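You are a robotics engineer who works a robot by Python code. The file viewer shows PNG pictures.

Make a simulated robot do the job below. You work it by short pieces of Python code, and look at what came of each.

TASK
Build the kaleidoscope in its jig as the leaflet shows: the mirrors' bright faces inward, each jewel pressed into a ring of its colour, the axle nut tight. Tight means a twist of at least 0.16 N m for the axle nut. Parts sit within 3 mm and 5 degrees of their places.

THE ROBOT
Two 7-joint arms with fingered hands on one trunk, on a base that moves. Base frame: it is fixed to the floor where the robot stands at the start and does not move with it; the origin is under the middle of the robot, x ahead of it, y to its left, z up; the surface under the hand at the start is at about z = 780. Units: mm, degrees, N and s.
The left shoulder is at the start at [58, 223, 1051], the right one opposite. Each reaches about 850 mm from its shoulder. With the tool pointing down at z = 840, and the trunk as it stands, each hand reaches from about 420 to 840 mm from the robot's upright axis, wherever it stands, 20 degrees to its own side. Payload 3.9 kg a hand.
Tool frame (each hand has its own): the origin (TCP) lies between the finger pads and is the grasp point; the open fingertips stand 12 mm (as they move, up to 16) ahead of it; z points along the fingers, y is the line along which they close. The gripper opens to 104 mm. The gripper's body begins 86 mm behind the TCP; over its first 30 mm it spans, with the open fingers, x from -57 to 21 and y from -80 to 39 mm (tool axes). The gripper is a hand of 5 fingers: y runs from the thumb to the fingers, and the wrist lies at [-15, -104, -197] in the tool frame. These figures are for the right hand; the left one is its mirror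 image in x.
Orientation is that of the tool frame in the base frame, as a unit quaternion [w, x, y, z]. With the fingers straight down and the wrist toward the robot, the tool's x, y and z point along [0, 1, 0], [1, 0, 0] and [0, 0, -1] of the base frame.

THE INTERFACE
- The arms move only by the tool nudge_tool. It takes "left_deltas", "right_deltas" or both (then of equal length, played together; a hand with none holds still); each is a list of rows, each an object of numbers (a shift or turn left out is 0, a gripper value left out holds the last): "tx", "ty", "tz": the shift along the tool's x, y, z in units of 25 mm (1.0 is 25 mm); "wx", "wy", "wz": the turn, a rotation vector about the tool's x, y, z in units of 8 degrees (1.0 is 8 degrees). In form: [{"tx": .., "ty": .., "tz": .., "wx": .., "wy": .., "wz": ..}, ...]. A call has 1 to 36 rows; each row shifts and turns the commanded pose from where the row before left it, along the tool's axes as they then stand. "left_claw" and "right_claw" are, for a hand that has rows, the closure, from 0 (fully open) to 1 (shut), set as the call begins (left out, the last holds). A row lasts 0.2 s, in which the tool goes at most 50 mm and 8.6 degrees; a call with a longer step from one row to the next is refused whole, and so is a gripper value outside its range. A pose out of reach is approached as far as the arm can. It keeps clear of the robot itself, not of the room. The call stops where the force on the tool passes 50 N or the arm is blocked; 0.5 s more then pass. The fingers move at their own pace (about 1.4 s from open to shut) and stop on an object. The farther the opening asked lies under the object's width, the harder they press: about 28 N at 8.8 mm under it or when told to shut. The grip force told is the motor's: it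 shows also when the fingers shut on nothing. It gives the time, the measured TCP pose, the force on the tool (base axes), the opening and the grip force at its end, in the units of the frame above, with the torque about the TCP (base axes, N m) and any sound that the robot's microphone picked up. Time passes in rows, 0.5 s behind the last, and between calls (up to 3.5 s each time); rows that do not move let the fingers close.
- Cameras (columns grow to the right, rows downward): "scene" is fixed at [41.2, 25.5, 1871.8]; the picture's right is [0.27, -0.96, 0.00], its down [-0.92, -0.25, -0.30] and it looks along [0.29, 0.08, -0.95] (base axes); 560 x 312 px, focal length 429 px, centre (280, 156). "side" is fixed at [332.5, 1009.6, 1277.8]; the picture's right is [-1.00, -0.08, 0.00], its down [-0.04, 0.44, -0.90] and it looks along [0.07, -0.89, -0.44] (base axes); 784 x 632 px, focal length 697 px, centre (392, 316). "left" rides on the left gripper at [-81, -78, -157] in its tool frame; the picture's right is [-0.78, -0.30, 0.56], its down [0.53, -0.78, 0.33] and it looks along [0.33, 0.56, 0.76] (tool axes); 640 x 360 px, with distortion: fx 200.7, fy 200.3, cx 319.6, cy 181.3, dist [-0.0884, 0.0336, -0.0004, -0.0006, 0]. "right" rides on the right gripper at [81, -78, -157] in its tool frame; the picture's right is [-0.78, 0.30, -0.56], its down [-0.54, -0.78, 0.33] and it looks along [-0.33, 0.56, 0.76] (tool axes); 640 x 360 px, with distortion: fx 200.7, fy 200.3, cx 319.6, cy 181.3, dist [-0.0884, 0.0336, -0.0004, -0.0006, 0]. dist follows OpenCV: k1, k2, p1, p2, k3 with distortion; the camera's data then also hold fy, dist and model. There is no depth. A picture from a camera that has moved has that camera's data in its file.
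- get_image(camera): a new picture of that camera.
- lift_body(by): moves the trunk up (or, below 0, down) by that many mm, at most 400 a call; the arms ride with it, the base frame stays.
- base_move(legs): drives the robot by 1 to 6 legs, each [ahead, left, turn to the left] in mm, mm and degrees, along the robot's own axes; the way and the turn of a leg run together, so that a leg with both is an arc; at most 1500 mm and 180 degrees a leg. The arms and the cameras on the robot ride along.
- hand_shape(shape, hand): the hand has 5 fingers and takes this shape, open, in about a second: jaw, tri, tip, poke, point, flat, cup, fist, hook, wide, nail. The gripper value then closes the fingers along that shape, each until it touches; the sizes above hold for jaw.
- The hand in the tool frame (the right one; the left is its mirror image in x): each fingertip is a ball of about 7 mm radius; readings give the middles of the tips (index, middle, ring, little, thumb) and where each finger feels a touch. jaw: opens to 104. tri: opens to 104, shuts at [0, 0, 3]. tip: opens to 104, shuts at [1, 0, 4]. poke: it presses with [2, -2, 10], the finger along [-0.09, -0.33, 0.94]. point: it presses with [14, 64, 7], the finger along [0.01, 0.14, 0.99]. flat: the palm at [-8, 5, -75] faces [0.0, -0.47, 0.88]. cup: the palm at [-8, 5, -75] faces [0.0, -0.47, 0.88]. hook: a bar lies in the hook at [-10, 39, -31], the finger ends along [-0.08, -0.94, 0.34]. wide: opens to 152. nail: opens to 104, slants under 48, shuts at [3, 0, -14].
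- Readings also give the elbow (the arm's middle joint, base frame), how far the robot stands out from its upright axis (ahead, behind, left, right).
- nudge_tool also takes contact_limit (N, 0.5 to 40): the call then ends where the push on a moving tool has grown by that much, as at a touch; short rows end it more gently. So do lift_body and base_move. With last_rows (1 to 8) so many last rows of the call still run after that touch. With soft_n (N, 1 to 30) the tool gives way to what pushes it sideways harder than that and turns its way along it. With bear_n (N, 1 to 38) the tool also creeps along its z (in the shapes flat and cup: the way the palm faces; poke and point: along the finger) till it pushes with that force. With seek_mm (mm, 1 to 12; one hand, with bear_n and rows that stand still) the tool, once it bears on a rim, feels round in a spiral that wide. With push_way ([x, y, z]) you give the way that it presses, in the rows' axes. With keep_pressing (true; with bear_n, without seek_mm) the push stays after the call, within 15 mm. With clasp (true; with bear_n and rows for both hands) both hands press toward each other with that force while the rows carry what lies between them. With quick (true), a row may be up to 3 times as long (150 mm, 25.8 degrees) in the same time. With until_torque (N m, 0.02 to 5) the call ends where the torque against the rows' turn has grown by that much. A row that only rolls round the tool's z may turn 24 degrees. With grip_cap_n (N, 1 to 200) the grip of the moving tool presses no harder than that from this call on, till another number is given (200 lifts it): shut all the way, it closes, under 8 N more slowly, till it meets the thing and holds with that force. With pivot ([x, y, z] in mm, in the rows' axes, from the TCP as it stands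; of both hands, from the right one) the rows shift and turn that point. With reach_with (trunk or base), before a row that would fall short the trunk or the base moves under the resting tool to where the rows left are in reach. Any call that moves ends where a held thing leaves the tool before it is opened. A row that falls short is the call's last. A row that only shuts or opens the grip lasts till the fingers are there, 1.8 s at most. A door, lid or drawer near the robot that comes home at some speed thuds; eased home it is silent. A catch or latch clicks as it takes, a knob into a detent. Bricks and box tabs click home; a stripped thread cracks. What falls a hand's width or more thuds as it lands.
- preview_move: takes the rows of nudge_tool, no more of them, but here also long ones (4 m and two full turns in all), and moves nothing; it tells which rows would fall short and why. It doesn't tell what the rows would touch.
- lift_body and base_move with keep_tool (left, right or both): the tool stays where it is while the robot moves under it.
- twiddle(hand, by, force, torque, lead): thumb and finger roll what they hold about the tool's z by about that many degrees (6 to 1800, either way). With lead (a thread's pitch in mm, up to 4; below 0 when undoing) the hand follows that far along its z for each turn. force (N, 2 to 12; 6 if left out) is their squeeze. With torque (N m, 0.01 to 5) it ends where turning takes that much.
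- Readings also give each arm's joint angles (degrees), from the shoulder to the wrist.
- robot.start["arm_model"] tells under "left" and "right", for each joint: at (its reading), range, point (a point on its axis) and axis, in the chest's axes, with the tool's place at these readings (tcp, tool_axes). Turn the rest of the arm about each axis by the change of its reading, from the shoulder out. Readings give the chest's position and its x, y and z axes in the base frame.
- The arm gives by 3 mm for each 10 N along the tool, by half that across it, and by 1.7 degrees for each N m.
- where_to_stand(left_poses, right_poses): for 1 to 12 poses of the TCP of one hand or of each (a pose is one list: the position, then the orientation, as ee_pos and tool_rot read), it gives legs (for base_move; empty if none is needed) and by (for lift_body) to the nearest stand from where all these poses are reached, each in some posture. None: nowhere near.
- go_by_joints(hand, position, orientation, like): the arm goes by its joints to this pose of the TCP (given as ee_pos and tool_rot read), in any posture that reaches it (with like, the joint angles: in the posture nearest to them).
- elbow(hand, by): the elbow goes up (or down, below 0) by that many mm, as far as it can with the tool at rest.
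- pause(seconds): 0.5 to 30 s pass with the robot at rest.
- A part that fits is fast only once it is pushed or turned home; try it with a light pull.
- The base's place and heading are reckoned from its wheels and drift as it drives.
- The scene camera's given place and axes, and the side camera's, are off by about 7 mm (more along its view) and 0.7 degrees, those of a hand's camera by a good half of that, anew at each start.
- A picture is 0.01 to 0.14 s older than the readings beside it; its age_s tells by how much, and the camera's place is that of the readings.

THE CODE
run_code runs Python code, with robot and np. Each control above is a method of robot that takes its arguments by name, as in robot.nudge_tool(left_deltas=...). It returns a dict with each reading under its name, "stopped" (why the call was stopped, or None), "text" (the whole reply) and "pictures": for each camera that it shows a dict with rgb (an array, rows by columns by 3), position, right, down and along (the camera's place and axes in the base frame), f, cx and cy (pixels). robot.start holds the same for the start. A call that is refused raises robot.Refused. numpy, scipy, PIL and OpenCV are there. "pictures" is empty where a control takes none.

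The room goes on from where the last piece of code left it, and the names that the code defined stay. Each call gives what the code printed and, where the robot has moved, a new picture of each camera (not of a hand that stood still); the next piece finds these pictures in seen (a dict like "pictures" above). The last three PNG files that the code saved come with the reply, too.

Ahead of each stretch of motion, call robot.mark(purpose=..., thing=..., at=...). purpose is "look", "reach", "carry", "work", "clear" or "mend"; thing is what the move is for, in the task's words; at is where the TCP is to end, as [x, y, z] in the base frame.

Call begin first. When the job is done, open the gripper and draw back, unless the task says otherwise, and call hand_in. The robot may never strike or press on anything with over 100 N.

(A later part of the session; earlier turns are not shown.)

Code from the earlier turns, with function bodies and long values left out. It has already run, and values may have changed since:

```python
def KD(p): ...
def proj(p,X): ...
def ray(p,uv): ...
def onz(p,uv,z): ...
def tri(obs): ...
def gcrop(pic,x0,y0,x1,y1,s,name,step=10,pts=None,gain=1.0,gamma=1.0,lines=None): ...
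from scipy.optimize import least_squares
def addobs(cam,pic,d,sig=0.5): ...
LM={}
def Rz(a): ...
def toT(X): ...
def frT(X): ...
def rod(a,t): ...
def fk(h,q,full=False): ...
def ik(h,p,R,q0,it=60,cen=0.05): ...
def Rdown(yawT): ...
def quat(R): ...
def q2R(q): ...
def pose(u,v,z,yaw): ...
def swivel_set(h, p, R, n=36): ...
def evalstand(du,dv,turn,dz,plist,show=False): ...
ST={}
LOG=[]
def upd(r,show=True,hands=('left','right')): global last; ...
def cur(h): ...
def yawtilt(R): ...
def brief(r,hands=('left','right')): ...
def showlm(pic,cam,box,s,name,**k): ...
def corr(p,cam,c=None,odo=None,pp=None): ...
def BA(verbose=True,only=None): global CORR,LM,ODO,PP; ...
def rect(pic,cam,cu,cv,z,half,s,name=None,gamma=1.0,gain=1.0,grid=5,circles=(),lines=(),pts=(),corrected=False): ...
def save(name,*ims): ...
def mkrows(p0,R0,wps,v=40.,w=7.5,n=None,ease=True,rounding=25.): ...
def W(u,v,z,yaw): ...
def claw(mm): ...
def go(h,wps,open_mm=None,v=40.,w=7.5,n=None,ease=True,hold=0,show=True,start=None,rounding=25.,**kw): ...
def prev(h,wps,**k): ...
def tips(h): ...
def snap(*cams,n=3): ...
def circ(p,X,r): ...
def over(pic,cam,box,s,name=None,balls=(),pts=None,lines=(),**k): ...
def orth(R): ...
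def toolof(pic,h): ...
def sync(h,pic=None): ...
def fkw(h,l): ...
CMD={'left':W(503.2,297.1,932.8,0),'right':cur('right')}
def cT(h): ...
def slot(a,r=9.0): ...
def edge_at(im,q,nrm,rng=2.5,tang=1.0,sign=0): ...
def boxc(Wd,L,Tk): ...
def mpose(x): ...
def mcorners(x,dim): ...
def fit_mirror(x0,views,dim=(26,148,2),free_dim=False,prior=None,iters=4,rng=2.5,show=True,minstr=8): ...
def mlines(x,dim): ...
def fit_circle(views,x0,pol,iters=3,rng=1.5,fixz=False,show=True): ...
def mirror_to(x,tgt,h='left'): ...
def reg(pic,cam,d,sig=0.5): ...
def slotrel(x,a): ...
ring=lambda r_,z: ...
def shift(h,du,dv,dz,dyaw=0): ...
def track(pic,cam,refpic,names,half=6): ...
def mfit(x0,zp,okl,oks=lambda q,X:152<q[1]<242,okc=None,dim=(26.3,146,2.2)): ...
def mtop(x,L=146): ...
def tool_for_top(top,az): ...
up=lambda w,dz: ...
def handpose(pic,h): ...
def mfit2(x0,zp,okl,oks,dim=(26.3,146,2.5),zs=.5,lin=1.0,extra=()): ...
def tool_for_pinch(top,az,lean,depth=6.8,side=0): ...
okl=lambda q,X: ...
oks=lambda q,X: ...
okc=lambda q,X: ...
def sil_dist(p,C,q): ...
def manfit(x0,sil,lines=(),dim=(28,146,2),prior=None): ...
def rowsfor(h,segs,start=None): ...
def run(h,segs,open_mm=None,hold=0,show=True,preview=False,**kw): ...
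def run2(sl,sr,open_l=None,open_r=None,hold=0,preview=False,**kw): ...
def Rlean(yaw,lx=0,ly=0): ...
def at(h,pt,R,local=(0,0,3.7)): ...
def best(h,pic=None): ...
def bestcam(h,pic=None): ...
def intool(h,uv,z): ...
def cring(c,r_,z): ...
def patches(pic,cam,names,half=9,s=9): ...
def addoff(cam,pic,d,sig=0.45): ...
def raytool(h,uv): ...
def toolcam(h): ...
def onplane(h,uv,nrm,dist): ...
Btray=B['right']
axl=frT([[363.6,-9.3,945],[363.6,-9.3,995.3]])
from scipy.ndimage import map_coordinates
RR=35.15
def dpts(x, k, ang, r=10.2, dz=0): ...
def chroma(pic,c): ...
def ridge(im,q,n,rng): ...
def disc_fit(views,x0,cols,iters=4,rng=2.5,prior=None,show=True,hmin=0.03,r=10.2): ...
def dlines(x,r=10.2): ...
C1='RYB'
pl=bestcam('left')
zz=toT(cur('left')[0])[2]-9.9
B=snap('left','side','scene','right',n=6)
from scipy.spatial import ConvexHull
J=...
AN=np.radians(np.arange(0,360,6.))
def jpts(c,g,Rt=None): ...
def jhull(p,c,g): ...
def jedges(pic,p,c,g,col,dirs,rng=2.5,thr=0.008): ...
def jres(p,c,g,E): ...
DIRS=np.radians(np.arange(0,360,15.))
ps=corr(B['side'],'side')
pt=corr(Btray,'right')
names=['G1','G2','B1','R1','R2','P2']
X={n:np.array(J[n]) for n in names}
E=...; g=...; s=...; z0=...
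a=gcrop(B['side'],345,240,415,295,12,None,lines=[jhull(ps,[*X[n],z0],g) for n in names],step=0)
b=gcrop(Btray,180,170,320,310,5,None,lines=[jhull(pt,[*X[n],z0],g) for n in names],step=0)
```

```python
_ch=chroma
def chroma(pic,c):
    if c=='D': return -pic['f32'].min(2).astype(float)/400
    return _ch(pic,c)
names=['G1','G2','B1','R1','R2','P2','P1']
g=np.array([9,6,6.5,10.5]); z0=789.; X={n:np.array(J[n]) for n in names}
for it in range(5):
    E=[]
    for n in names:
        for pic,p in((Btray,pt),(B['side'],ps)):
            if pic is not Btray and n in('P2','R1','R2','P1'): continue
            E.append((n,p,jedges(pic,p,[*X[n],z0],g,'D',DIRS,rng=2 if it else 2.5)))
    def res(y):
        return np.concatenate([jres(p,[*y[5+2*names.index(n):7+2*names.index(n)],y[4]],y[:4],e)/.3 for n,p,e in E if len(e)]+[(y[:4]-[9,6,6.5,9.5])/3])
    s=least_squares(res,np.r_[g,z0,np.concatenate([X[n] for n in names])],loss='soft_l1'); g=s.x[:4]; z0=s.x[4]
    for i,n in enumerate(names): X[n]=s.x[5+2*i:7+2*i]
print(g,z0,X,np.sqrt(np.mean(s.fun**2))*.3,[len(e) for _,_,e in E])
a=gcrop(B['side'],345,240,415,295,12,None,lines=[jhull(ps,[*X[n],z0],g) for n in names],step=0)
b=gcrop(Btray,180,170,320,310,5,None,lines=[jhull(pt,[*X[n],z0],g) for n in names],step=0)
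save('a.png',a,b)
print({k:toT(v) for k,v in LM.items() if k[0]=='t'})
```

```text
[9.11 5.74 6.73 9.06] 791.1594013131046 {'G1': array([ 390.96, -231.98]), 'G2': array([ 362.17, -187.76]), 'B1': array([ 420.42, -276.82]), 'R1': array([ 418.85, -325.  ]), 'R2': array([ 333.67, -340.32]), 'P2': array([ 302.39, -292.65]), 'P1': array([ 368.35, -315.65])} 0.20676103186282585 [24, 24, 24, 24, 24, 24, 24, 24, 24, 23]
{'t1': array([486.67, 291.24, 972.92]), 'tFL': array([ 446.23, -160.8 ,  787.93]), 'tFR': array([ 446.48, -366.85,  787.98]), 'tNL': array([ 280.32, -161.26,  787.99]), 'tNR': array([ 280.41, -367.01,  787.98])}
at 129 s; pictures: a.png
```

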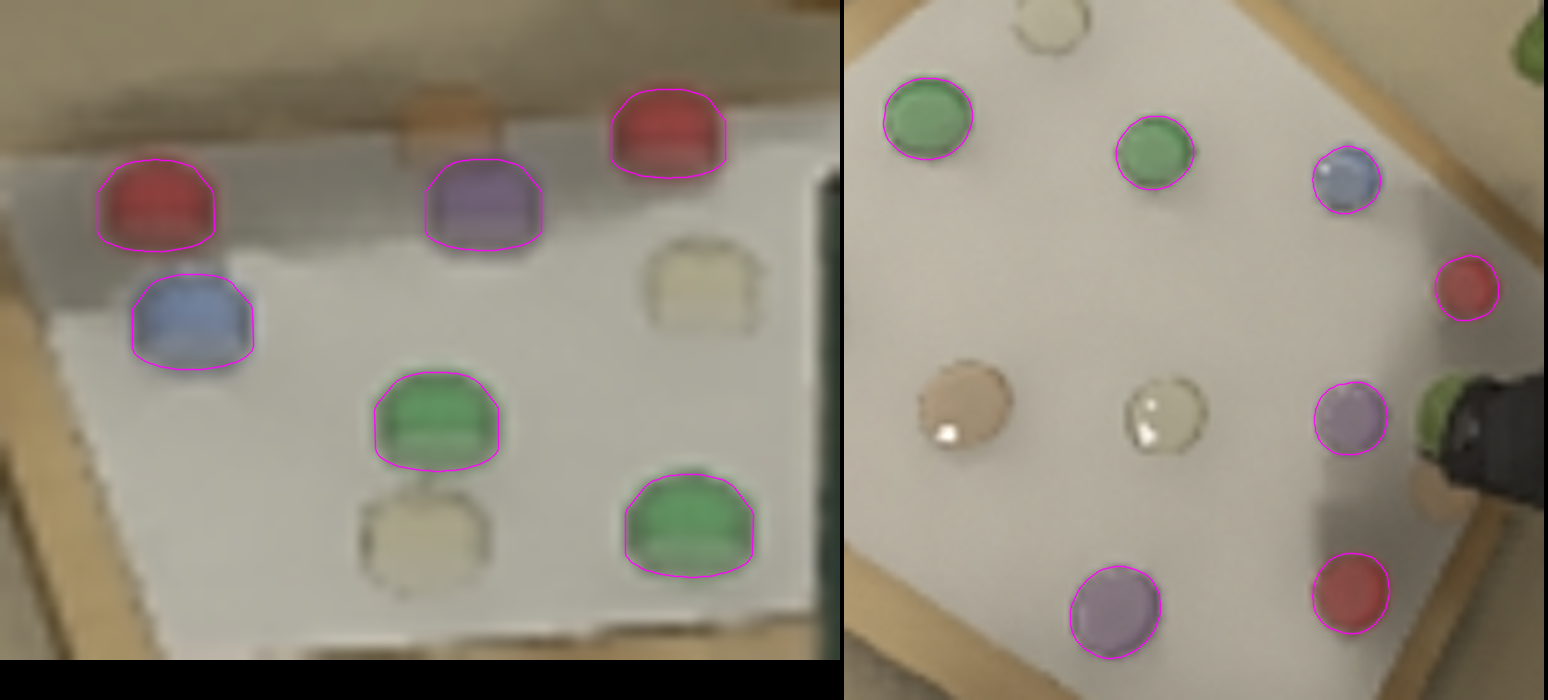

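```python
print(tri([(pt,np.array([228,145.3])),(ps,np.array([358.6,294.6]))]),toT(tri([(pt,np.array([228,145.3])),(ps,np.array([358.6,294.6]))])[0]))
seen_=set()
for L in LOG:
    for h in('left','right'):
        if L.get(h+'_shape')=='tip':
            k=(h,L[h+'_opening'],L[h+'_gripper_force']>1)
            if k in seen_: continue
            seen_.add(k); print(L['t'],h,L[h+'_opening'],L[h+'_gripper_force'],L[h+'_fingertips'])
JG=g.copy(); JZ=790.7
for n in ['Y1','Y2','O2','B2']:
    c=np.array(J[n])
    for it in range(3):
        e=jedges(Btray,pt,[*c,z0],JG,'D',DIRS,rng=2)
        c=least_squares(lambda y:jres(pt,[*y,z0],JG,e)/.3,c,loss='soft_l1').x
    X[n]=c; print(n,c,len(e))
X['O1']=np.array([368.3,-347.8]); JP=dict(X)
```

```text
(array([469.14, -43.92, 789.76]), [array([ 0.15, -0.07]), array([0.12, 0.06])]) [ 440.48 -167.32  789.76]
4.0 left 97.3 0.1 [[-0.4, 57.8, 2.0], [8.8, -4.4, -41.9], [24.1, -6.7, -52.2], [36.3, -8.6, -56.6], [0.0, -58.9, 2.3]]
7.1 left 25.0 0.0 [[0.1, 18.7, 4.1], [9.6, -4.0, -46.9], [24.5, -6.8, -54.7], [37.4, -8.1, -61.7], [0.5, -20.3, 4.0]]
8.4 left 14.2 0.0 [[-1.3, 16.0, 3.7], [9.6, -4.0, -46.9], [24.5, -6.8, -54.7], [36.0, -8.3, -62.0], [0.6, -15.8, 3.1]]
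9.9 left 0.0 10.4 [[-2.5, 5.0, 4.5], [8.9, -3.6, -53.2], [24.5, -7.0, -61.3], [36.3, -6.8, -67.0], [-1.3, -6.2, 3.9]]
27.6 left 15.6 0.2 [[0.4, 14.1, 4.0], [7.2, -4.2, -47.3], [25.2, -6.9, -54.4], [36.2, -9.3, -61.4], [-1.5, -13.3, 3.4]]
31.0 left 19.9 0.1 [[-0.7, 14.6, 3.9], [7.2, -4.2, -47.3], [25.2, -6.9, -54.4], [36.2, -9.3, -61.4], [-0.1, -16.5, 2.9]]
33.1 left 1.4 9.7 [[-2.0, 5.2, 3.8], [7.9, -4.3, -53.7], [24.8, -7.3, -62.1], [36.1, -8.1, -67.8], [0.3, -6.9, 2.6]]
37.2 left 1.9 9.9 [[-2.0, 5.2, 3.8], [8.0, -3.7, -57.5], [25.0, -5.5, -65.9], [37.4, -4.3, -70.9], [0.3, -6.9, 2.6]]
49.6 left 9.4 0.1 [[-1.1, 11.5, 4.1], [9.0, -3.4, -46.4], [24.9, -6.6, -56.1], [36.5, -8.5, -61.8], [0.2, -13.2, 2.7]]
53.2 left 15.2 0.0 [[-0.8, 15.0, 3.6], [9.0, -3.4, -46.4], [24.9, -6.6, -56.1], [36.5, -8.5, -61.8], [0.1, -16.4, 3.1]]
75.9 left 4.2 0.1 [[-1.0, 9.6, 5.2], [9.2, -4.5, -46.5], [25.2, -7.0, -55.2], [36.8, -8.6, -61.7], [0.3, -11.0, 3.3]]
80.2 left 29.7 0.1 [[-0.7, 21.4, 4.0], [9.2, -4.5, -46.5], [25.2, -7.0, -55.2], [36.8, -8.6, -61.7], [0.2, -22.1, 3.3]]
81.7 left 27.2 0.0 [[-0.7, 21.4, 4.0], [9.2, -4.5, -46.5], [25.2, -7.0, -55.2], [36.7, -8.6, -62.2], [-0.2, -21.1, 3.1]]
84.2 left 8.1 11.7 [[-0.8, 10.2, 3.8], [8.2, -2.0, -59.1], [25.2, -5.5, -64.4], [36.5, -6.2, -69.4], [-1.1, -14.2, 3.6]]
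89.0 left 8.2 11.8 [[-1.4, 9.2, 4.2], [8.2, -2.0, -59.1], [24.8, -3.4, -66.1], [36.5, -6.2, -69.4], [-2.6, -14.4, 2.9]]
99.3 left 8.9 11.6 [[-1.0, 9.7, 3.4], [8.2, -2.0, -59.1], [24.8, -3.4, -66.1], [36.5, -6.2, -69.4], [1.5, -14.2, 2.2]]
102.6 left 7.9 12.2 [[-1.0, 9.7, 3.4], [8.2, -2.0, -59.1], [24.8, -3.4, -66.1], [36.5, -6.2, -69.4], [-2.0, -12.8, 1.5]]
105.2 left 7.8 12.5 [[-1.0, 9.7, 3.4], [8.2, -2.0, -59.1], [24.8, -3.4, -66.1], [36.5, -6.2, -69.4], [-1.9, -13.9, 3.0]]
109.1 left 8.5 12.0 [[-1.5, 9.7, 3.7], [8.2, -2.0, -59.1], [24.8, -3.4, -66.1], [36.5, -6.2, -69.4], [-0.4, -13.6, 1.4]]
111.2 left 22.3 0.1 [[0.2, 18.4, 4.4], [9.2, -3.8, -48.9], [24.9, -6.9, -54.6], [37.7, -9.1, -61.8], [0.3, -20.4, 2.8]]
117.9 left 22.1 7.5 [[-1.5, 14.3, 3.2], [8.9, -4.7, -50.6], [24.6, -7.1, -58.6], [35.5, -8.0, -65.9], [0.1, -14.5, 1.9]]
118.8 left 20.2 13.5 [[-1.5, 14.3, 3.2], [9.4, -2.5, -58.3], [25.5, -4.8, -65.7], [36.4, -6.1, -70.1], [-0.3, -12.6, 1.9]]
126.2 left 20.1 13.3 [[-1.5, 14.3, 3.2], [8.9, -1.6, -58.7], [25.5, -4.8, -65.7], [36.5, -6.3, -70.3], [-0.3, -12.6, 1.9]]
Y1 [ 400.73 -189.95] 24
Y2 [ 341.81 -275.55] 24
O2 [ 318.55 -238.17] 24
B2 [ 315.26 -194.91] 24
at 129 s; pictures: none, as the robot has not moved
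```

```python
AXu,AXv=363.7,-9.2
def ringxy(al): return np.array([AXu+RR*np.cos(np.radians(al)),AXv+RR*np.sin(np.radians(al))])
for jn,py,al,psi in (('B1',40,31.4,110),('B1',40,31.4,122),('R1',30,91.4,50),('Y1',50,151.4,108),('B2',0,211.4,-25),('B2',0,211.4,-45),('R2',5,271.4,5),('Y2',40,331.4,61)):
    c=JP[jn]; q=ringxy(al)
    rows,_=rowsfor('right',[([W(*c,802,py)],dict(v=200,w=50,ease=False)),([W(*c,900,py),W(q[0],q[1]-80,1030,psi),W(*q,1010,psi),W(*q,968,psi)],dict(v=45,w=15,ease=False))])
    print(jn,al,psi,len(rows),robot.preview_move(right_deltas=rows)['text'].split('\n')[0])
```

```text
B1 31.4 110 12 right hand would fall short: row 1, 2, 3, 4, 5, 6, 7, 8, 9, 10, 11, 12 (row 1: joint 7 at its end (1 is at the shoulder); short by 59.0 mm and 18.0 degrees; another posture of the arm reaches the last pose; with reach_with the robot looks for a place from which the rows are in reach)
B1 31.4 122 12 right hand would fall short: row 1, 2, 3, 4, 5, 6, 7, 8, 9, 10, 11, 12 (row 1: joint 7 at its end (1 is at the shoulder); short by 59.0 mm and 18.0 degrees; another posture of the arm reaches the last pose; with reach_with the robot looks for a place from which the rows are in reach)
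R1 91.4 50 13 right hand would fall short: row 1, 2, 3, 4, 5, 6, 7, 8, 9 (row 1: joint 7 at its end (1 is at the shoulder); short by 59.0 mm and 12.0 degrees; another posture of the arm reaches the last pose; with reach_with the robot looks for a place from which the rows are in reach)
Y1 151.4 108 11 right hand would fall short: row 1, 2, 3, 4, 5, 6, 7, 8, 9, 10, 11 (row 1: joint 7 at its end (1 is at the shoulder); short by 72.0 mm and 22.0 degrees; another posture of the arm reaches the last pose; with reach_with the robot looks for a place from which the rows are in reach)
B2 211.4 -25 10 every row is in reach
B2 211.4 -45 10 every row is in reach
R2 271.4 5 12 every row is in reach
Y2 331.4 61 11 right hand would fall short: row 1, 2, 3, 4, 5, 6, 7, 8, 9, 10, 11 (row 1: joint 7 at its end (1 is at the shoulder); short by 57.0 mm and 17.0 degrees; another posture of the arm reaches the last pose; with reach_with the robot looks for a place from which the rows are in reach)
at 129 s; pictures: scene, side
```

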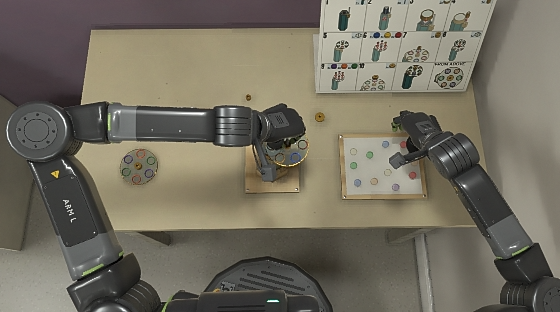

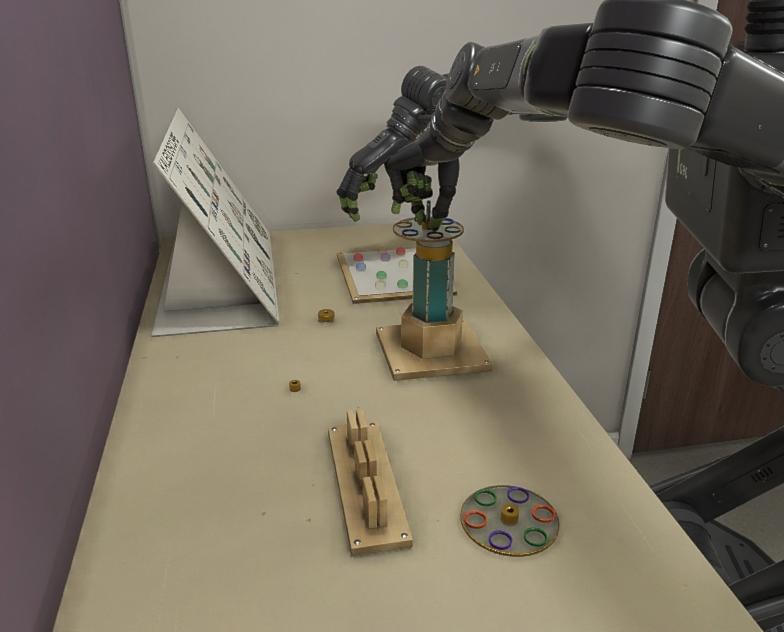

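```python
am=robot.start['arm_model']['right']
print(am if not isinstance(am,dict) else {k:v for k,v in am.items()})
print([ (L['t'],L['right_joint angles']) for L in LOG[::4] if 'right_joint angles' in L])
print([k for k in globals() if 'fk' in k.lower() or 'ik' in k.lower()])
```

```text
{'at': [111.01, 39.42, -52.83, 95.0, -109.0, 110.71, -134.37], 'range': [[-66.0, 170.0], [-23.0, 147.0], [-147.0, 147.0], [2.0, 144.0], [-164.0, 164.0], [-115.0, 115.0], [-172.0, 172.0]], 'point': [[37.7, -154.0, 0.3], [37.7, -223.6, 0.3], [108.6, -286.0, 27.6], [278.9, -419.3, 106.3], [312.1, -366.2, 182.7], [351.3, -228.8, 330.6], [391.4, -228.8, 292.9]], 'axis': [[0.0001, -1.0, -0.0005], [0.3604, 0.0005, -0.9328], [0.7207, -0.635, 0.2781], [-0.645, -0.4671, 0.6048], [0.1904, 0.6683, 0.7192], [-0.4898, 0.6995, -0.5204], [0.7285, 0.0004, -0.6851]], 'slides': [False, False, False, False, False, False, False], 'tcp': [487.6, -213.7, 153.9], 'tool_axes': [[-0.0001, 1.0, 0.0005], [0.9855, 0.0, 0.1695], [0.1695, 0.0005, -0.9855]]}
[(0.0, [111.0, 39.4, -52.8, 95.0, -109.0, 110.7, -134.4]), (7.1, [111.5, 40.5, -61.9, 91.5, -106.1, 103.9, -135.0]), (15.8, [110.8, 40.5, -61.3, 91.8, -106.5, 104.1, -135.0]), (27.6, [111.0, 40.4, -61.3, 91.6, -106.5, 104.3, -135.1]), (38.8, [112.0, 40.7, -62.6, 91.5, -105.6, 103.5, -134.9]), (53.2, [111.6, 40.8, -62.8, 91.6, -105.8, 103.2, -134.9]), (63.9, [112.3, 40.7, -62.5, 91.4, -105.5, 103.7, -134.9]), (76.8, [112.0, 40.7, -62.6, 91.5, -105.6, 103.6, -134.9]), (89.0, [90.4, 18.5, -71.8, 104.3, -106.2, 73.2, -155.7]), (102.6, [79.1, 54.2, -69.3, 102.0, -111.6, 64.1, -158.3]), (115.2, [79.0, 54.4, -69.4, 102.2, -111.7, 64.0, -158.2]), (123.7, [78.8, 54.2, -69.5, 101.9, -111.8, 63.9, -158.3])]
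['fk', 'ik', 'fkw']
at 129 s; pictures: none, as the robot has not moved
```

```python
cR=np.array(ST['chest axes']).T; cP=np.array(ST['chest position'])
def ikT(h,w,q0,**k):
    q,e,m,pts=ik(h,cR.T@(w[0]-cP),cR.T@w[1],q0,**k); return q,e,m,toT(pts@cR.T+cP)
qa=np.array(ST['right_joint angles']); qb=qa+[0,0,0,0,180,-2*qa[5],180]
np.set_printoptions(linewidth=200,suppress=True,precision=1)
for nm,pos in(('trayR',(335,-340,802)),('trayL',(400,-190,802)),('disc',(364,-10,968)),('over',(364,-10,1020))):
    for br,q0 in(('a',qa),('b',qb)):
        for y in(-60,-30,0,30,60,90,120):
            q,e,m,pts=ikT('right',W(*pos,y),q0)
            print(nm,br,y,np.round(q),'err %.0f marg %.0f'%(e,m),'elbow',np.round(pts[3]),'wrist',np.round(pts[5]))
np.set_printoptions(precision=2)
```

```text
trayR a -60 [  78.   50.  -87.  108. -140.   92.  -76.] err 0 marg 23 elbow [  36. -445. 1039.] wrist [ 270. -257.  999.]
trayR a -30 [  71.   59.  -79.  112. -141.   72. -106.] err 0 marg 23 elbow [ -16. -464. 1032.] wrist [ 237. -301.  999.]
trayR a 0 [  71.   65.  -79.  108. -124.   50. -144.] err 0 marg 28 elbow [ -44. -474. 1045.] wrist [ 231. -355.  999.]
trayR a 30 [  72.   64.  -77.   96.  -90.   47. -172.] err 93 marg 0 elbow [ -37. -472. 1045.] wrist [ 255. -406. 1001.]
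trayR a 60 [  56.   46.  -41.   75.  -89.   80. -172.] err 242 marg 0 elbow [  20. -426.  966.] wrist [ 320. -443. 1005.]
trayR a 90 [  71.   30.  -48.   44.  -88.   98. -172.] err 373 marg 0 elbow [ 113. -375.  996.] wrist [ 407. -447.  998.]
trayR a 120 [  82.   13.  -64.    6.  -85.  105. -172.] err 521 marg 0 elbow [ 185. -293. 1041.] wrist [ 451. -425.  978.]
trayR b -60 [ 70.  50. -77. 108.  36. -95. 100.] err 0 marg 20 elbow [  30. -441. 1014.] wrist [ 270. -257.  999.]
trayR b -30 [ 67.  59. -74. 112.  38. -73.  72.] err 0 marg 32 elbow [ -19. -462. 1021.] wrist [ 237. -301.  999.]
trayR b 0 [ 66.  64. -72. 108.  55. -52.  34.] err 0 marg 36 elbow [ -47. -472. 1032.] wrist [ 231. -355.  999.]
trayR b 30 [ 66.  64. -71.  97.  88. -49. -18.] err 0 marg 47 elbow [ -42. -471. 1033.] wrist [ 252. -405.  999.]
trayR b 60 [ 67.  56. -67.  82. 106. -66. -60.] err 0 marg 49 elbow [  -6. -458. 1020.] wrist [ 296. -438.  999.]
trayR b 90 [ 73.  47. -69.  66. 111. -87. -90.] err 0 marg 28 elbow [  48. -434. 1020.] wrist [ 350. -444.  999.]
trayR b 120 [  80.   37.  -80.   53.  112. -102. -118.] err 0 marg 13 elbow [ 100. -403. 1037.] wrist [ 400. -423.  999.]
trayL a -60 [  86.   23.  -97.   95. -132.   98.  -62.] err 0 marg 17 elbow [ 157. -346. 1053.] wrist [ 335. -107.  999.]
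trayL a -30 [  81.   33.  -90.  103. -141.   83.  -90.] err 0 marg 23 elbow [ 116. -387. 1033.] wrist [ 302. -151.  999.]
trayL a 0 [  76.   41.  -85.  104. -136.   63. -124.] err 0 marg 28 elbow [  79. -415. 1023.] wrist [ 296. -205.  999.]
trayL a 30 [  83.   44.  -92.   97. -108.   44. -167.] err 0 marg 5 elbow [  73. -427. 1052.] wrist [ 317. -255.  999.]
trayL a 60 [  69.   36.  -65.   80.  -90.   65. -172.] err 172 marg 0 elbow [  89. -393.  989.] wrist [ 373. -288. 1004.]
trayL a 90 [  71.   18.  -54.   51.  -89.   89. -172.] err 314 marg 0 elbow [ 154. -317.  987.] wrist [ 456. -290. 1003.]
trayL a 120 [  83.   -2.  -63.    6.  -84.  101. -172.] err 473 marg 0 elbow [ 211. -215. 1045.] wrist [ 503. -272.  987.]
trayL b -60 [  77.   24.  -85.   95.   39. -104.  111.] err 0 marg 11 elbow [ 146. -344. 1009.] wrist [ 335. -107.  999.]
trayL b -30 [ 72.  33. -80. 103.  34. -87.  83.] err 0 marg 28 elbow [ 106. -382.  996.] wrist [ 302. -151.  999.]
trayL b 0 [ 71.  40. -77. 104.  42. -67.  52.] err 0 marg 40 elbow [  73. -410.  999.] wrist [ 296. -205.  999.]
trayL b 30 [ 71.  43. -75.  97.  67. -53.   8.] err 0 marg 47 elbow [  63. -420. 1005.] wrist [ 317. -255.  999.]
trayL b 60 [ 72.  39. -72.  84.  94. -60. -40.] err 0 marg 55 elbow [  82. -406. 1004.] wrist [ 361. -288.  999.]
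trayL b 90 [ 75.  30. -71.  66. 106. -79. -75.] err 0 marg 36 elbow [ 122. -371. 1007.] wrist [ 415. -294.  999.]
trayL b 120 [  80.   18.  -78.   47.  110.  -97. -107.] err 0 marg 18 elbow [ 167. -321. 1028.] wrist [ 465. -273.  999.]
disc a -60 [ 120.   -3. -105.   91.  -92.  101.  -47.] err 0 marg 14 elbow [ 192. -202. 1236.] wrist [ 299.   73. 1165.]
disc a -30 [ 110.    8.  -94.  104. -111.   98.  -71.] err 0 marg 17 elbow [ 193. -264. 1187.] wrist [ 266.   29. 1165.]
disc a 0 [ 100.   17.  -84.  110. -119.   87. -103.] err 0 marg 28 elbow [ 180. -316. 1134.] wrist [ 260.  -25. 1165.]
disc a 30 [  95.   23.  -79.  109. -111.   72. -138.] err 0 marg 34 elbow [ 161. -348. 1109.] wrist [ 281.  -75. 1165.]
disc a 60 [  93.   24.  -76.   99.  -90.   66. -172.] err 30 marg 0 elbow [ 158. -351. 1096.] wrist [ 325. -108. 1165.]
disc a 90 [  79.   10.  -52.   82.  -89.   93. -172.] err 164 marg 0 elbow [ 186. -280. 1023.] wrist [ 388. -109. 1170.]
disc a 120 [  82.   -5.  -47.   58.  -89.  110. -172.] err 283 marg 0 elbow [ 213. -203. 1045.] wrist [ 455.  -70. 1170.]
disc b -60 [ 119.   -3. -104.   91.   87. -102.  133.] err 0 marg 13 elbow [ 194. -203. 1231.] wrist [ 299.   73. 1165.]
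disc b -30 [ 108.    8.  -91.  104.   67. -100.  108.] err 0 marg 15 elbow [ 196. -266. 1174.] wrist [ 266.   29. 1165.]
disc b 0 [ 97.  17. -81. 110.  59. -90.  76.] err 0 marg 25 elbow [ 182. -314. 1118.] wrist [ 260.  -25. 1165.]
disc b 30 [ 91.  22. -74. 109.  67. -76.  40.] err 0 marg 35 elbow [ 163. -343. 1086.] wrist [ 281.  -75. 1165.]
disc b 60 [ 89.  23. -71.  99.  87. -70.  -1.] err 0 marg 45 elbow [ 160. -346. 1077.] wrist [ 325. -108. 1165.]
disc b 90 [ 89.  18. -70.  85. 106. -79. -39.] err 0 marg 36 elbow [ 176. -322. 1078.] wrist [ 379. -114. 1165.]
disc b 120 [ 93.   9. -73.  69. 117. -94. -72.] err 0 marg 21 elbow [ 199. -277. 1096.] wrist [ 429.  -93. 1165.]
over a -60 [ 127.   -3. -104.   89.  -86.  101.  -51.] err 0 marg 14 elbow [ 173. -197. 1273.] wrist [ 299.   73. 1217.]
over a -30 [ 117.    8.  -92.  101. -104.   98.  -74.] err 0 marg 17 elbow [ 181. -261. 1227.] wrist [ 266.   29. 1217.]
over a 0 [ 107.   17.  -81.  108. -112.   89. -105.] err 0 marg 26 elbow [ 176. -312. 1171.] wrist [ 260.  -25. 1217.]
over a 30 [ 100.   22.  -75.  106. -104.   76. -140.] err 0 marg 32 elbow [ 163. -343. 1138.] wrist [ 281.  -75. 1217.]
over a 60 [  93.   21.  -67.   97.  -89.   75. -172.] err 29 marg 0 elbow [ 167. -339. 1102.] wrist [ 325. -108. 1217.]
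over a 90 [  82.    7.  -46.   80.  -89.   99. -172.] err 155 marg 0 elbow [ 197. -266. 1045.] wrist [ 387. -109. 1221.]
over a 120 [  87.   -7.  -42.   55.  -89.  114. -172.] err 273 marg 0 elbow [ 218. -193. 1074.] wrist [ 452.  -71. 1223.]
over b -60 [ 127.   -3. -104.   89.   94. -101.  129.] err 0 marg 14 elbow [ 175. -198. 1271.] wrist [ 299.   73. 1217.]
over b -30 [116.   8. -91. 101.  75. -99. 105.] err 0 marg 16 elbow [ 183. -262. 1219.] wrist [ 266.   29. 1217.]
over b 0 [104.  16. -79. 108.  66. -91.  74.] err 0 marg 24 elbow [ 179. -311. 1160.] wrist [ 260.  -25. 1217.]
over b 30 [ 97.  21. -71. 106.  73. -79.  39.] err 0 marg 36 elbow [ 167. -339. 1121.] wrist [ 281.  -75. 1217.]
over b 60 [ 94.  22. -68.  97.  92. -74.  -0.] err 0 marg 41 elbow [ 165. -341. 1108.] wrist [ 325. -108. 1217.]
over b 90 [ 94.  17. -68.  83. 109. -82. -38.] err 0 marg 33 elbow [ 181. -316. 1108.] wrist [ 379. -114. 1217.]
over b 120 [ 98.   8. -72.  66. 121. -97. -70.] err 0 marg 18 elbow [ 201. -271. 1127.] wrist [ 429.  -93. 1217.]
at 129 s; pictures: none, as the robot has not moved
```

```python
robot.mark(purpose='reach',thing='blue jewel',at=list(frT([*JP['B2'],819])))
upd(robot.hand_shape(shape='tip',hand='right'),hands=('right',))
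PR=np.array([1,-0.7,3.6])
robot.mark(purpose='clear',thing='disc 1',at=list(frT([369.6,377.8,830])))
c=CMD['left']
gl=at('left',[369.6,377.8,826],Rdown(-35),local=(-1,0,1.5))
gr=at('right',[*JP['B2'],815],Rdown(10),local=PR)
sl=[([up(c,0.5)],dict(n=3)),([up(c,24)],dict(n=2,ease=False)),([up(c,62),W(368,150,1020,-50),up(gl,60),gl],dict(v=42,rounding=50))]
sr=[([up(gr,35),gr],dict(n=10,rounding=30))]
run2(sl,sr,preview=True)
```

```text
t 129.7 stopped: None
  right T [ 390.13 -293.03  893.3 ] yaw 10.1 tilt [-0.1 -0.4] F [-0.2  -0.36 -0.2 ] M [0.01, 0.0, 0.0] open 94.5 grip 0.1
     q [78.4, 54.1, -69.7, 101.7, -112.0, 63.5, -158.4] elbowT [  21. -455. 1055.]
  > left_touch: [[0.2, 9.1, 2.1], -, -, -, [-0.4, -6.9, 1.5]]
19 every row is in reach
left fingertips at the last pose, as now bent (base frame): [[267.0, 459.0, 826.0], [256.0, 473.0, 888.0], [258.0, 489.0, 894.0], [261.0, 501.0, 899.0], [243.0, 468.0, 827.0]]
right fingertips at the last pose, as now bent (base frame): [[406.0, -80.0, 814.0], [357.0, -113.0, 864.0], [361.0, -129.0, 874.0], [365.0, -139.0, 880.0], [303.0, -130.0, 816.0]]
at 130 s; pictures: scene, right, side
```

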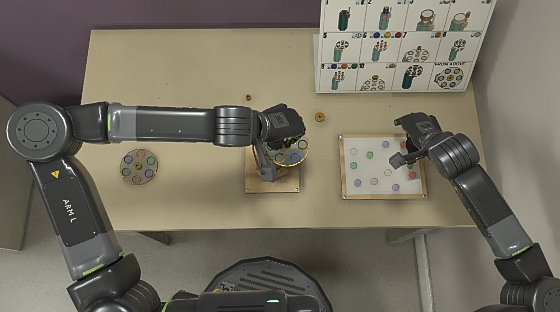

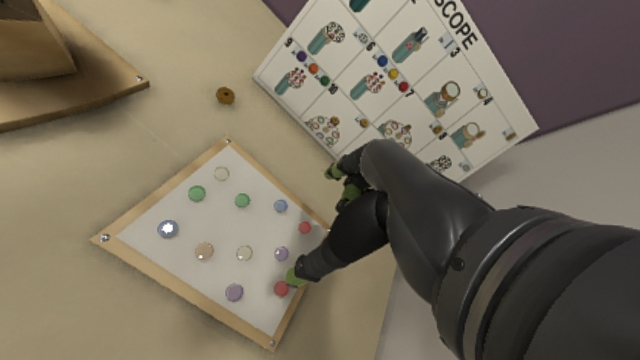

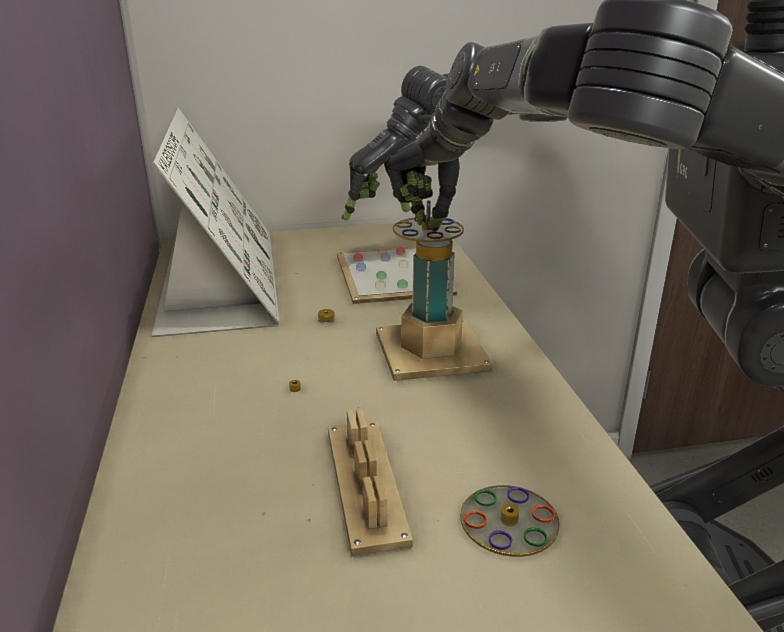

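```python
sl=[([up(c,0.5)],dict(n=4)),([up(c,30)],dict(n=5))]
sr=[([up(gr,35),gr],dict(n=9,rounding=30))]
run2(sl,sr,open_l=31,open_r=27)
print(ST['left_fingertips'],ST['right_fingertips'])
B=snap('left','side','right',n=4)
tp=tips('right'); pr_=bestcam('right')
a=gcrop(B['right'],260,160,370,270,7,None,lines=[jhull(pr_,[*JP['B2'],JZ],JG),circ(pr_,tp[0],6.3),circ(pr_,tp[4],7.7)],gamma=0.8)
b=gcrop(B['side'],385,170,475,270,7,None,gamma=0.7)
save('a.png',a,b)
```

```text
t 132.3 stopped: None
  left T [365.36  -8.45 998.3 ] yaw -62.0 tilt [ 0.06 -0.57] F [-0.26  0.18  0.3 ] M [0.0, -0.03, 0.04] open 32.4 grip 0.1
     q [121.8, 39.1, -104.4, 115.0, 89.6, -51.1, 33.7] elbowT [ 293.  394. 1222.]
  right T [ 315.46 -195.72  818.4 ] yaw 10.3 tilt [-0.1 -0.4] F [ 0.46  0.91 -0.5 ] M [-0.02, 0.02, -0.01] open 25.5 grip 0.0
     q [67.5, 53.6, -75.0, 122.3, -133.9, 64.8, -134.2] elbowT [   4. -448. 1014.]
  > left joints allow a turn about the tool's z of: [180.0, -180.0]
  > right joints allow a turn about the tool's z of: [320.0, -20.0]
   left err [0.4  0.96 0.6 ] [ 0.33  0.29 -0.48]
   right err [-0.16  0.55  0.8 ] [ 0.17 -0.38 -0.28]
[[0.4, 22.4, 3.9], [7.9, -4.1, -46.8], [25.2, -7.6, -55.3], [36.8, -9.1, -61.7], [0.9, -22.6, 2.9]] [[0.5, 20.1, 3.8], [-8.9, -3.4, -46.9], [-24.8, -6.6, -56.2], [-36.3, -8.3, -62.2], [0.0, -22.4, 3.1]]
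at 132 s; pictures: scene, right, left, side, a.png
```

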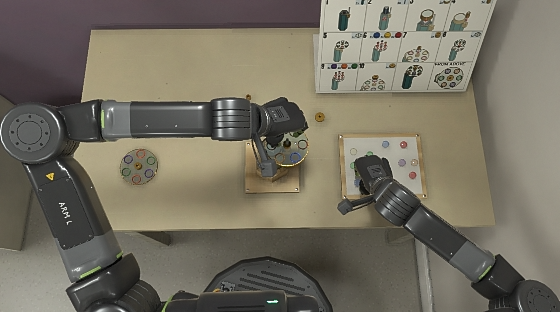

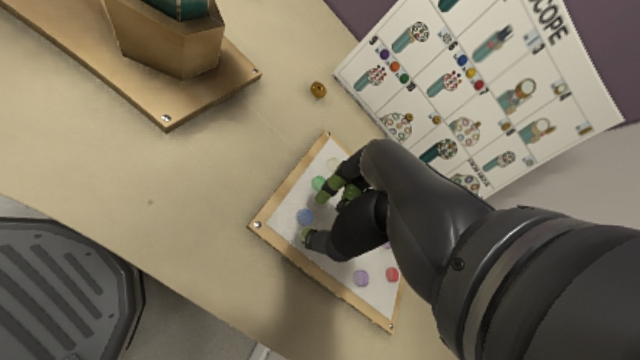

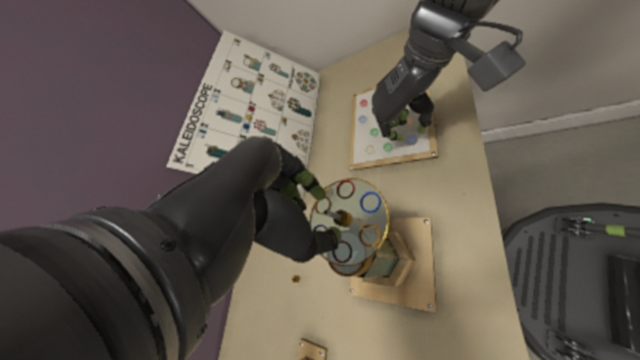

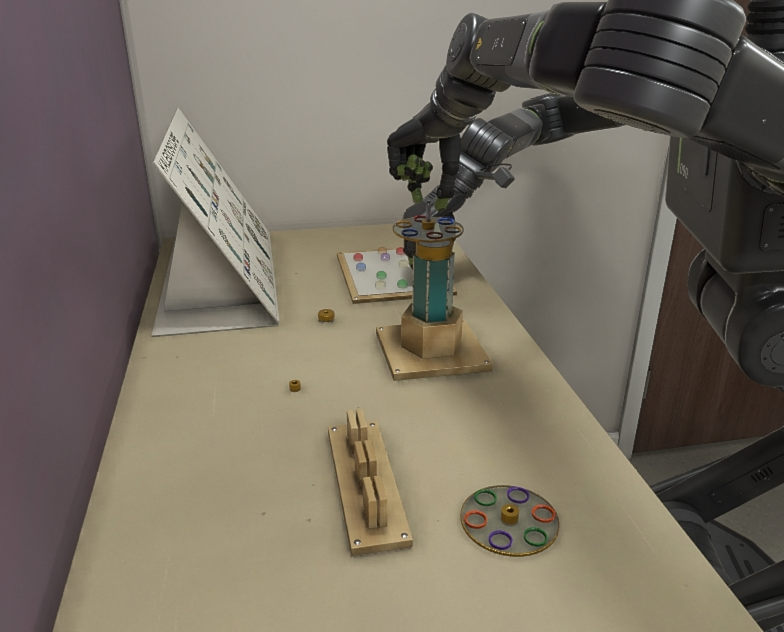

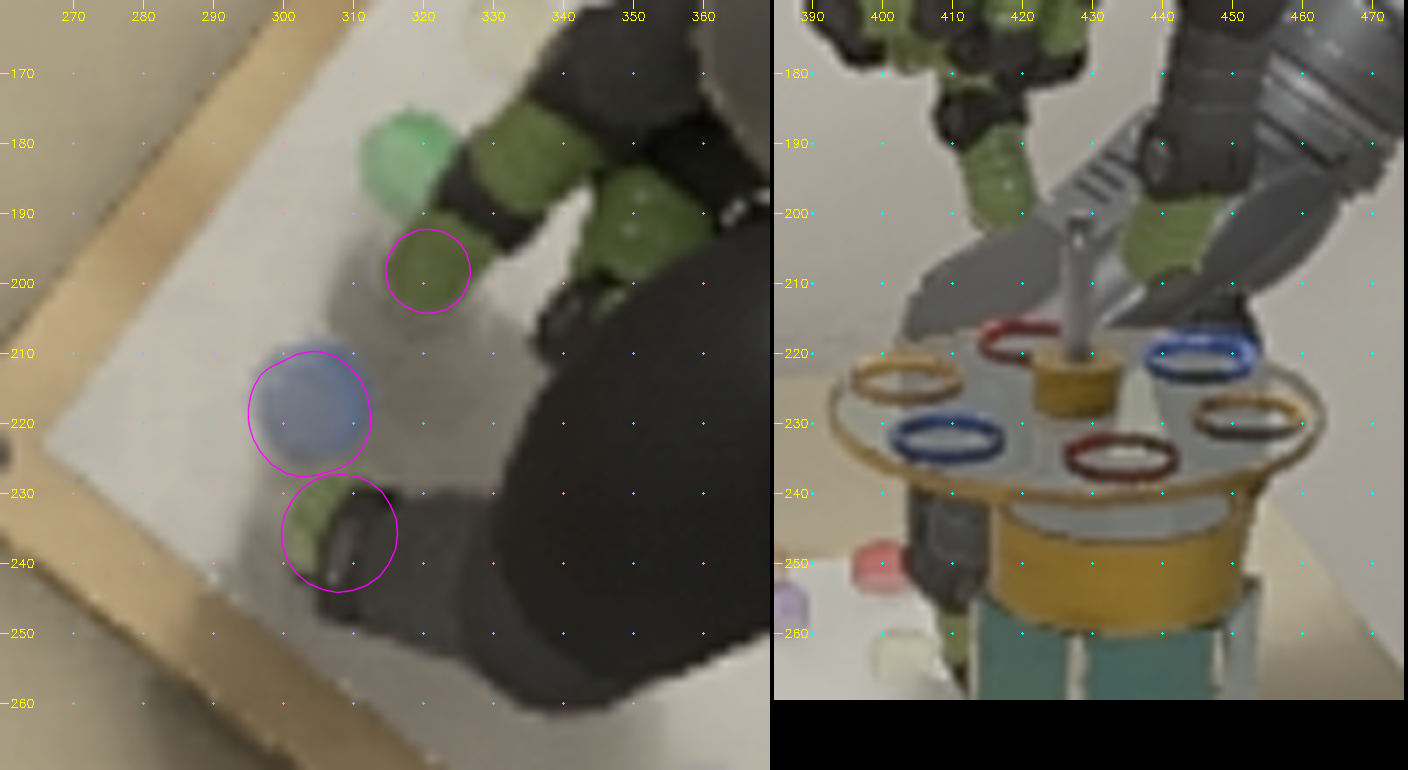

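```python
JZ=790.3
def jfit(pic,p,c,z,col,dirs=DIRS,show=True,rng=2.5):
    c=np.array(c,float)
    for it in range(4):
        e=jedges(pic,p,[*c,z],JG,col,dirs,rng=rng if it<2 else 1.5,thr=0.004)
        s=least_squares(lambda y:jres(p,[*y,z],JG,e)/.3,c,loss='soft_l1'); c=s.x
    if show: print('jewel',c,len(e),'rms %.2f'%(np.sqrt(np.mean(s.fun**2))*.3),'bias %.2f'%(np.mean(s.fun)*.3))
    return c
def pinchT(h='right',loc=None):
    p,R=best(h); return toT(p+R@(PR if loc is None else loc))
for col in 'BD': cj=jfit(B['right'],pr_,JP['B2'],JZ,col)
print(pinchT(),toT(toolof(B['right'],'right')[0]),toT(cur('right')[0]))
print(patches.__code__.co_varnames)
for n in('tNL','tFL','tNR','jNR','jFR'):
    print(n,proj(pr_,LM[n]))
d=track(B['right'],'right',Btray,['tNL','tFL','tNR','jFR']); print(d)
```

```text
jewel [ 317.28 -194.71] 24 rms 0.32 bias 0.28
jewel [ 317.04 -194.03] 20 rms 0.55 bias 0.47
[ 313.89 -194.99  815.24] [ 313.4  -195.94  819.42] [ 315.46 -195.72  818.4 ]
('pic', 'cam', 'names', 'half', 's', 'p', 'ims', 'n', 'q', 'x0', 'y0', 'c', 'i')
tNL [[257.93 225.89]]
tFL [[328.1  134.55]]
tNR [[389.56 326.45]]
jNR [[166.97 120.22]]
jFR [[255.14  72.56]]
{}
at 132 s; pictures: none, as the robot has not moved
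```

```python
PR=np.array([0.7,-0.5,3.6])
cj=jfit(B['right'],pr_,JP['B2'],JZ,'B'); e=cj-pinchT()[:2]; print(e)
robot.mark(purpose='reach',thing='blue jewel',at=list(frT([*cj,802])))
r=run('right',[([shift('right',e[0],e[1],-8),shift('right',e[0],e[1],-13)],dict(n=3,ease=False)),([shift('right',e[0],e[1],-22)],dict(n=9,ease=False))],contact_limit=1.5)
print(ST['right_fingertips'],ST['right_touch'] if 'right_touch' in r else None)
B=snap('right',n=4); tp=tips('right'); pr_=bestcam('right')
cj=jfit(B['right'],pr_,cj,JZ,'B'); print(pinchT())
gcrop(B['right'],270,170,360,260,9,'a.png',lines=[jhull(pr_,[*cj,JZ],JG),circ(pr_,tp[0],6.3),circ(pr_,tp[4],7.7)],gamma=0.8);
```

```text
jewel [ 317.28 -194.71] 24 rms 0.32 bias 0.28
[3.14 0.53]
t 134.7 stopped: stopped in row 10 (right hand): the force on the tool changed by as much as was asked; the commanded pose now lies on the row's line, as far along as the tool got
  right T [ 318.7 -196.   801.9] yaw 10.3 tilt [-0.1 -0.4] F [-0.69  0.5   1.1 ] M [0.04, 0.01, -0.04] open 27.0 grip 0.0
     q [65.8, 52.8, -75.8, 120.5, -136.0, 63.0, -134.2] elbowT [  12. -446. 1006.]
  > right_touch: [[3.1, 21.5, 11.5], -, -, -, -]
  > right joints allow a turn about the tool's z of: [320.0, -20.0]
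  > stopped in row 10 (right hand): the force on the tool changed by as much as was asked; the commanded pose now lies on the row's line, as far along as the tool got
   err T [-0.06 -0.25  6.3 ] rot [ 0.17 -0.38 -0.28] rows 12
[[0.5, 20.1, 3.8], [-8.9, -3.4, -46.9], [-24.8, -6.6, -56.2], [-36.3, -8.3, -62.2], [0.0, -22.4, 3.1]] [[3.1, 21.5, 11.5], None, None, None, None]
jewel [ 317.62 -194.72] 24 rms 0.23 bias 0.18
[ 318.19 -195.    798.7 ]
at 135 s; pictures: scene, right, side, a.png
```

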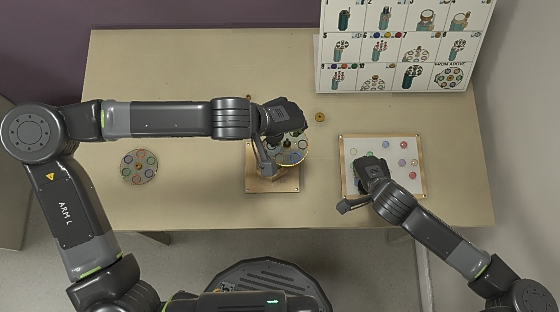

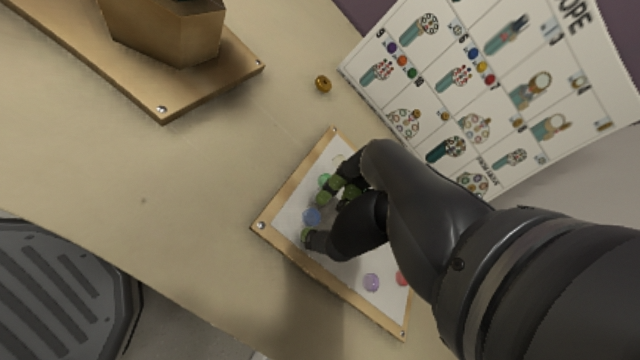

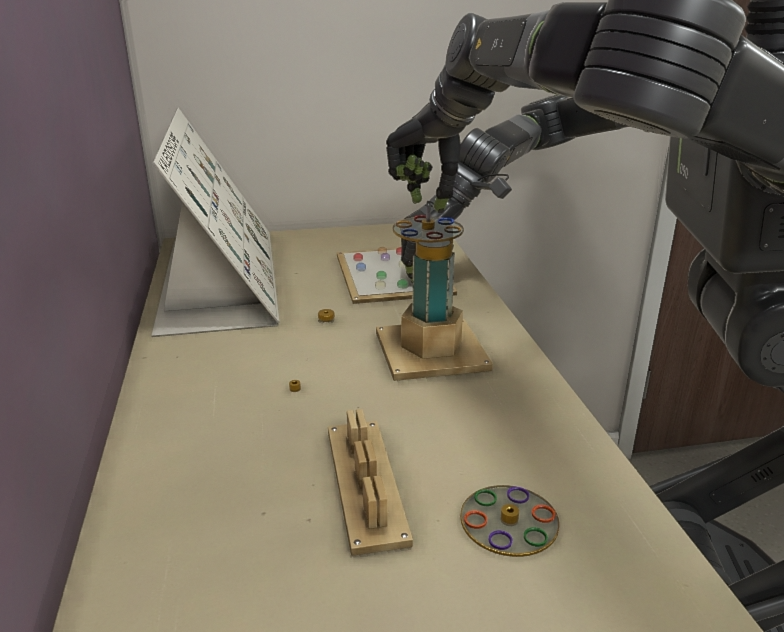

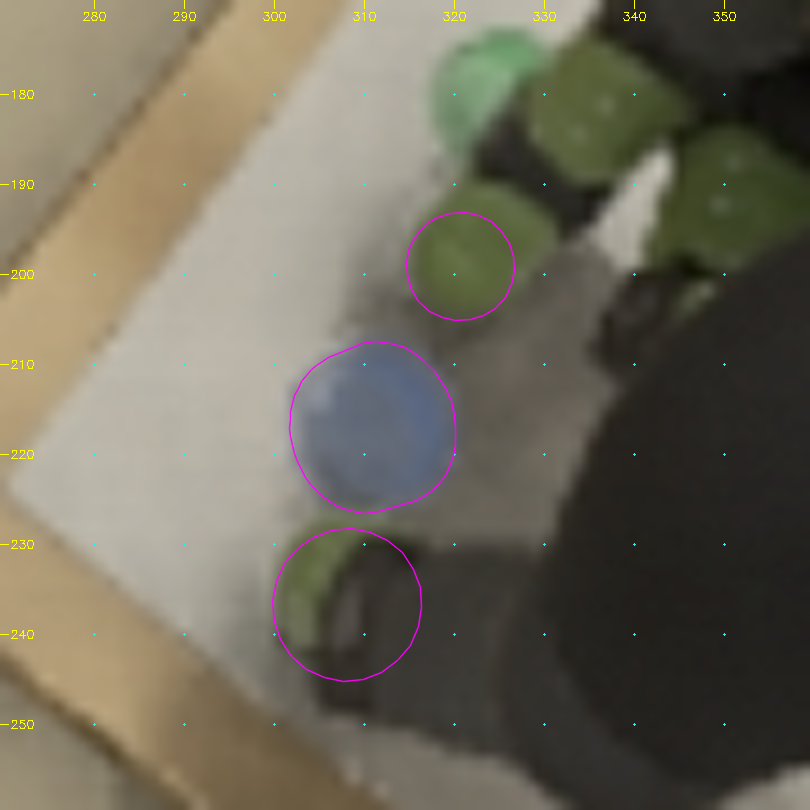

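```python
r=robot.nudge_tool(right_deltas=[{}],right_claw=1.0,grip_cap_n=7); upd(r,hands=('right',))
print(ST['right_fingertips'])
Bg=snap('right',n=4)
robot.mark(purpose='carry',thing='blue jewel',at=list(frT([*ringxy(211.4),969])))
run('right',[([shift('right',0,0,20)],dict(n=3))])
print(ST['right_fingertips'])
B=snap('right',n=4); tp=tips('right'); pr_=bestcam('right')
a=gcrop(Bg['right'],280,180,350,250,9,None,gamma=0.8)
b=gcrop(B['right'],280,180,350,250,9,None,gamma=0.8)
save('a.png',a,b)
```

```text
t 135.4 stopped: None
  right T [ 318.46 -195.72  802.3 ] yaw 10.1 tilt [-0.1 -0.4] F [ 0.12 -1.07  1.9 ] M [0.0, -0.02, -0.03] open 14.7 grip 0.8
     q [65.8, 52.8, -75.8, 120.6, -136.1, 63.2, -134.0] elbowT [  12. -446. 1006.]
  > left_mean force: [0.1, -0.01, -0.22]
  > right_mean force: [0.05, -0.38, 0.79]
  > right_touch: [[2.7, 14.8, 9.5], -, -, -, [1.1, -8.1, 4.6]]
  > right joints allow a turn about the tool's z of: [320.0, -20.0]
[[0.2, 16.4, 4.1], [-8.9, -3.4, -46.9], [-24.8, -6.6, -56.2], [-36.3, -8.3, -62.2], [0.3, -15.3, 3.0]]
t 136.5 stopped: None
  right T [ 318.92 -194.81  821.8 ] yaw 10.3 tilt [-0.1 -0.4] F [ 0.13 -0.66  0.3 ] M [-0.01, -0.03, -0.01] open 14.4 grip 6.8
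     q [68.0, 53.1, -74.6, 121.7, -133.3, 65.2, -134.5] elbowT [  12. -448. 1015.]
  > right_touch: [[0.6, 8.7, 3.8], -, -, -, [0.6, -7.5, 4.3]]
  > right joints allow a turn about the tool's z of: [320.0, -20.0]
   err T [ 0.16  0.93 -0.1 ] rot [ 0.17 -0.38 -0.28] rows 3
[[0.5, 14.3, 4.5], [-7.8, -3.2, -54.3], [-24.8, -7.8, -63.0], [-35.5, -7.6, -67.9], [0.1, -14.2, 2.9]]
at 137 s; pictures: scene, right, side, a.png
```

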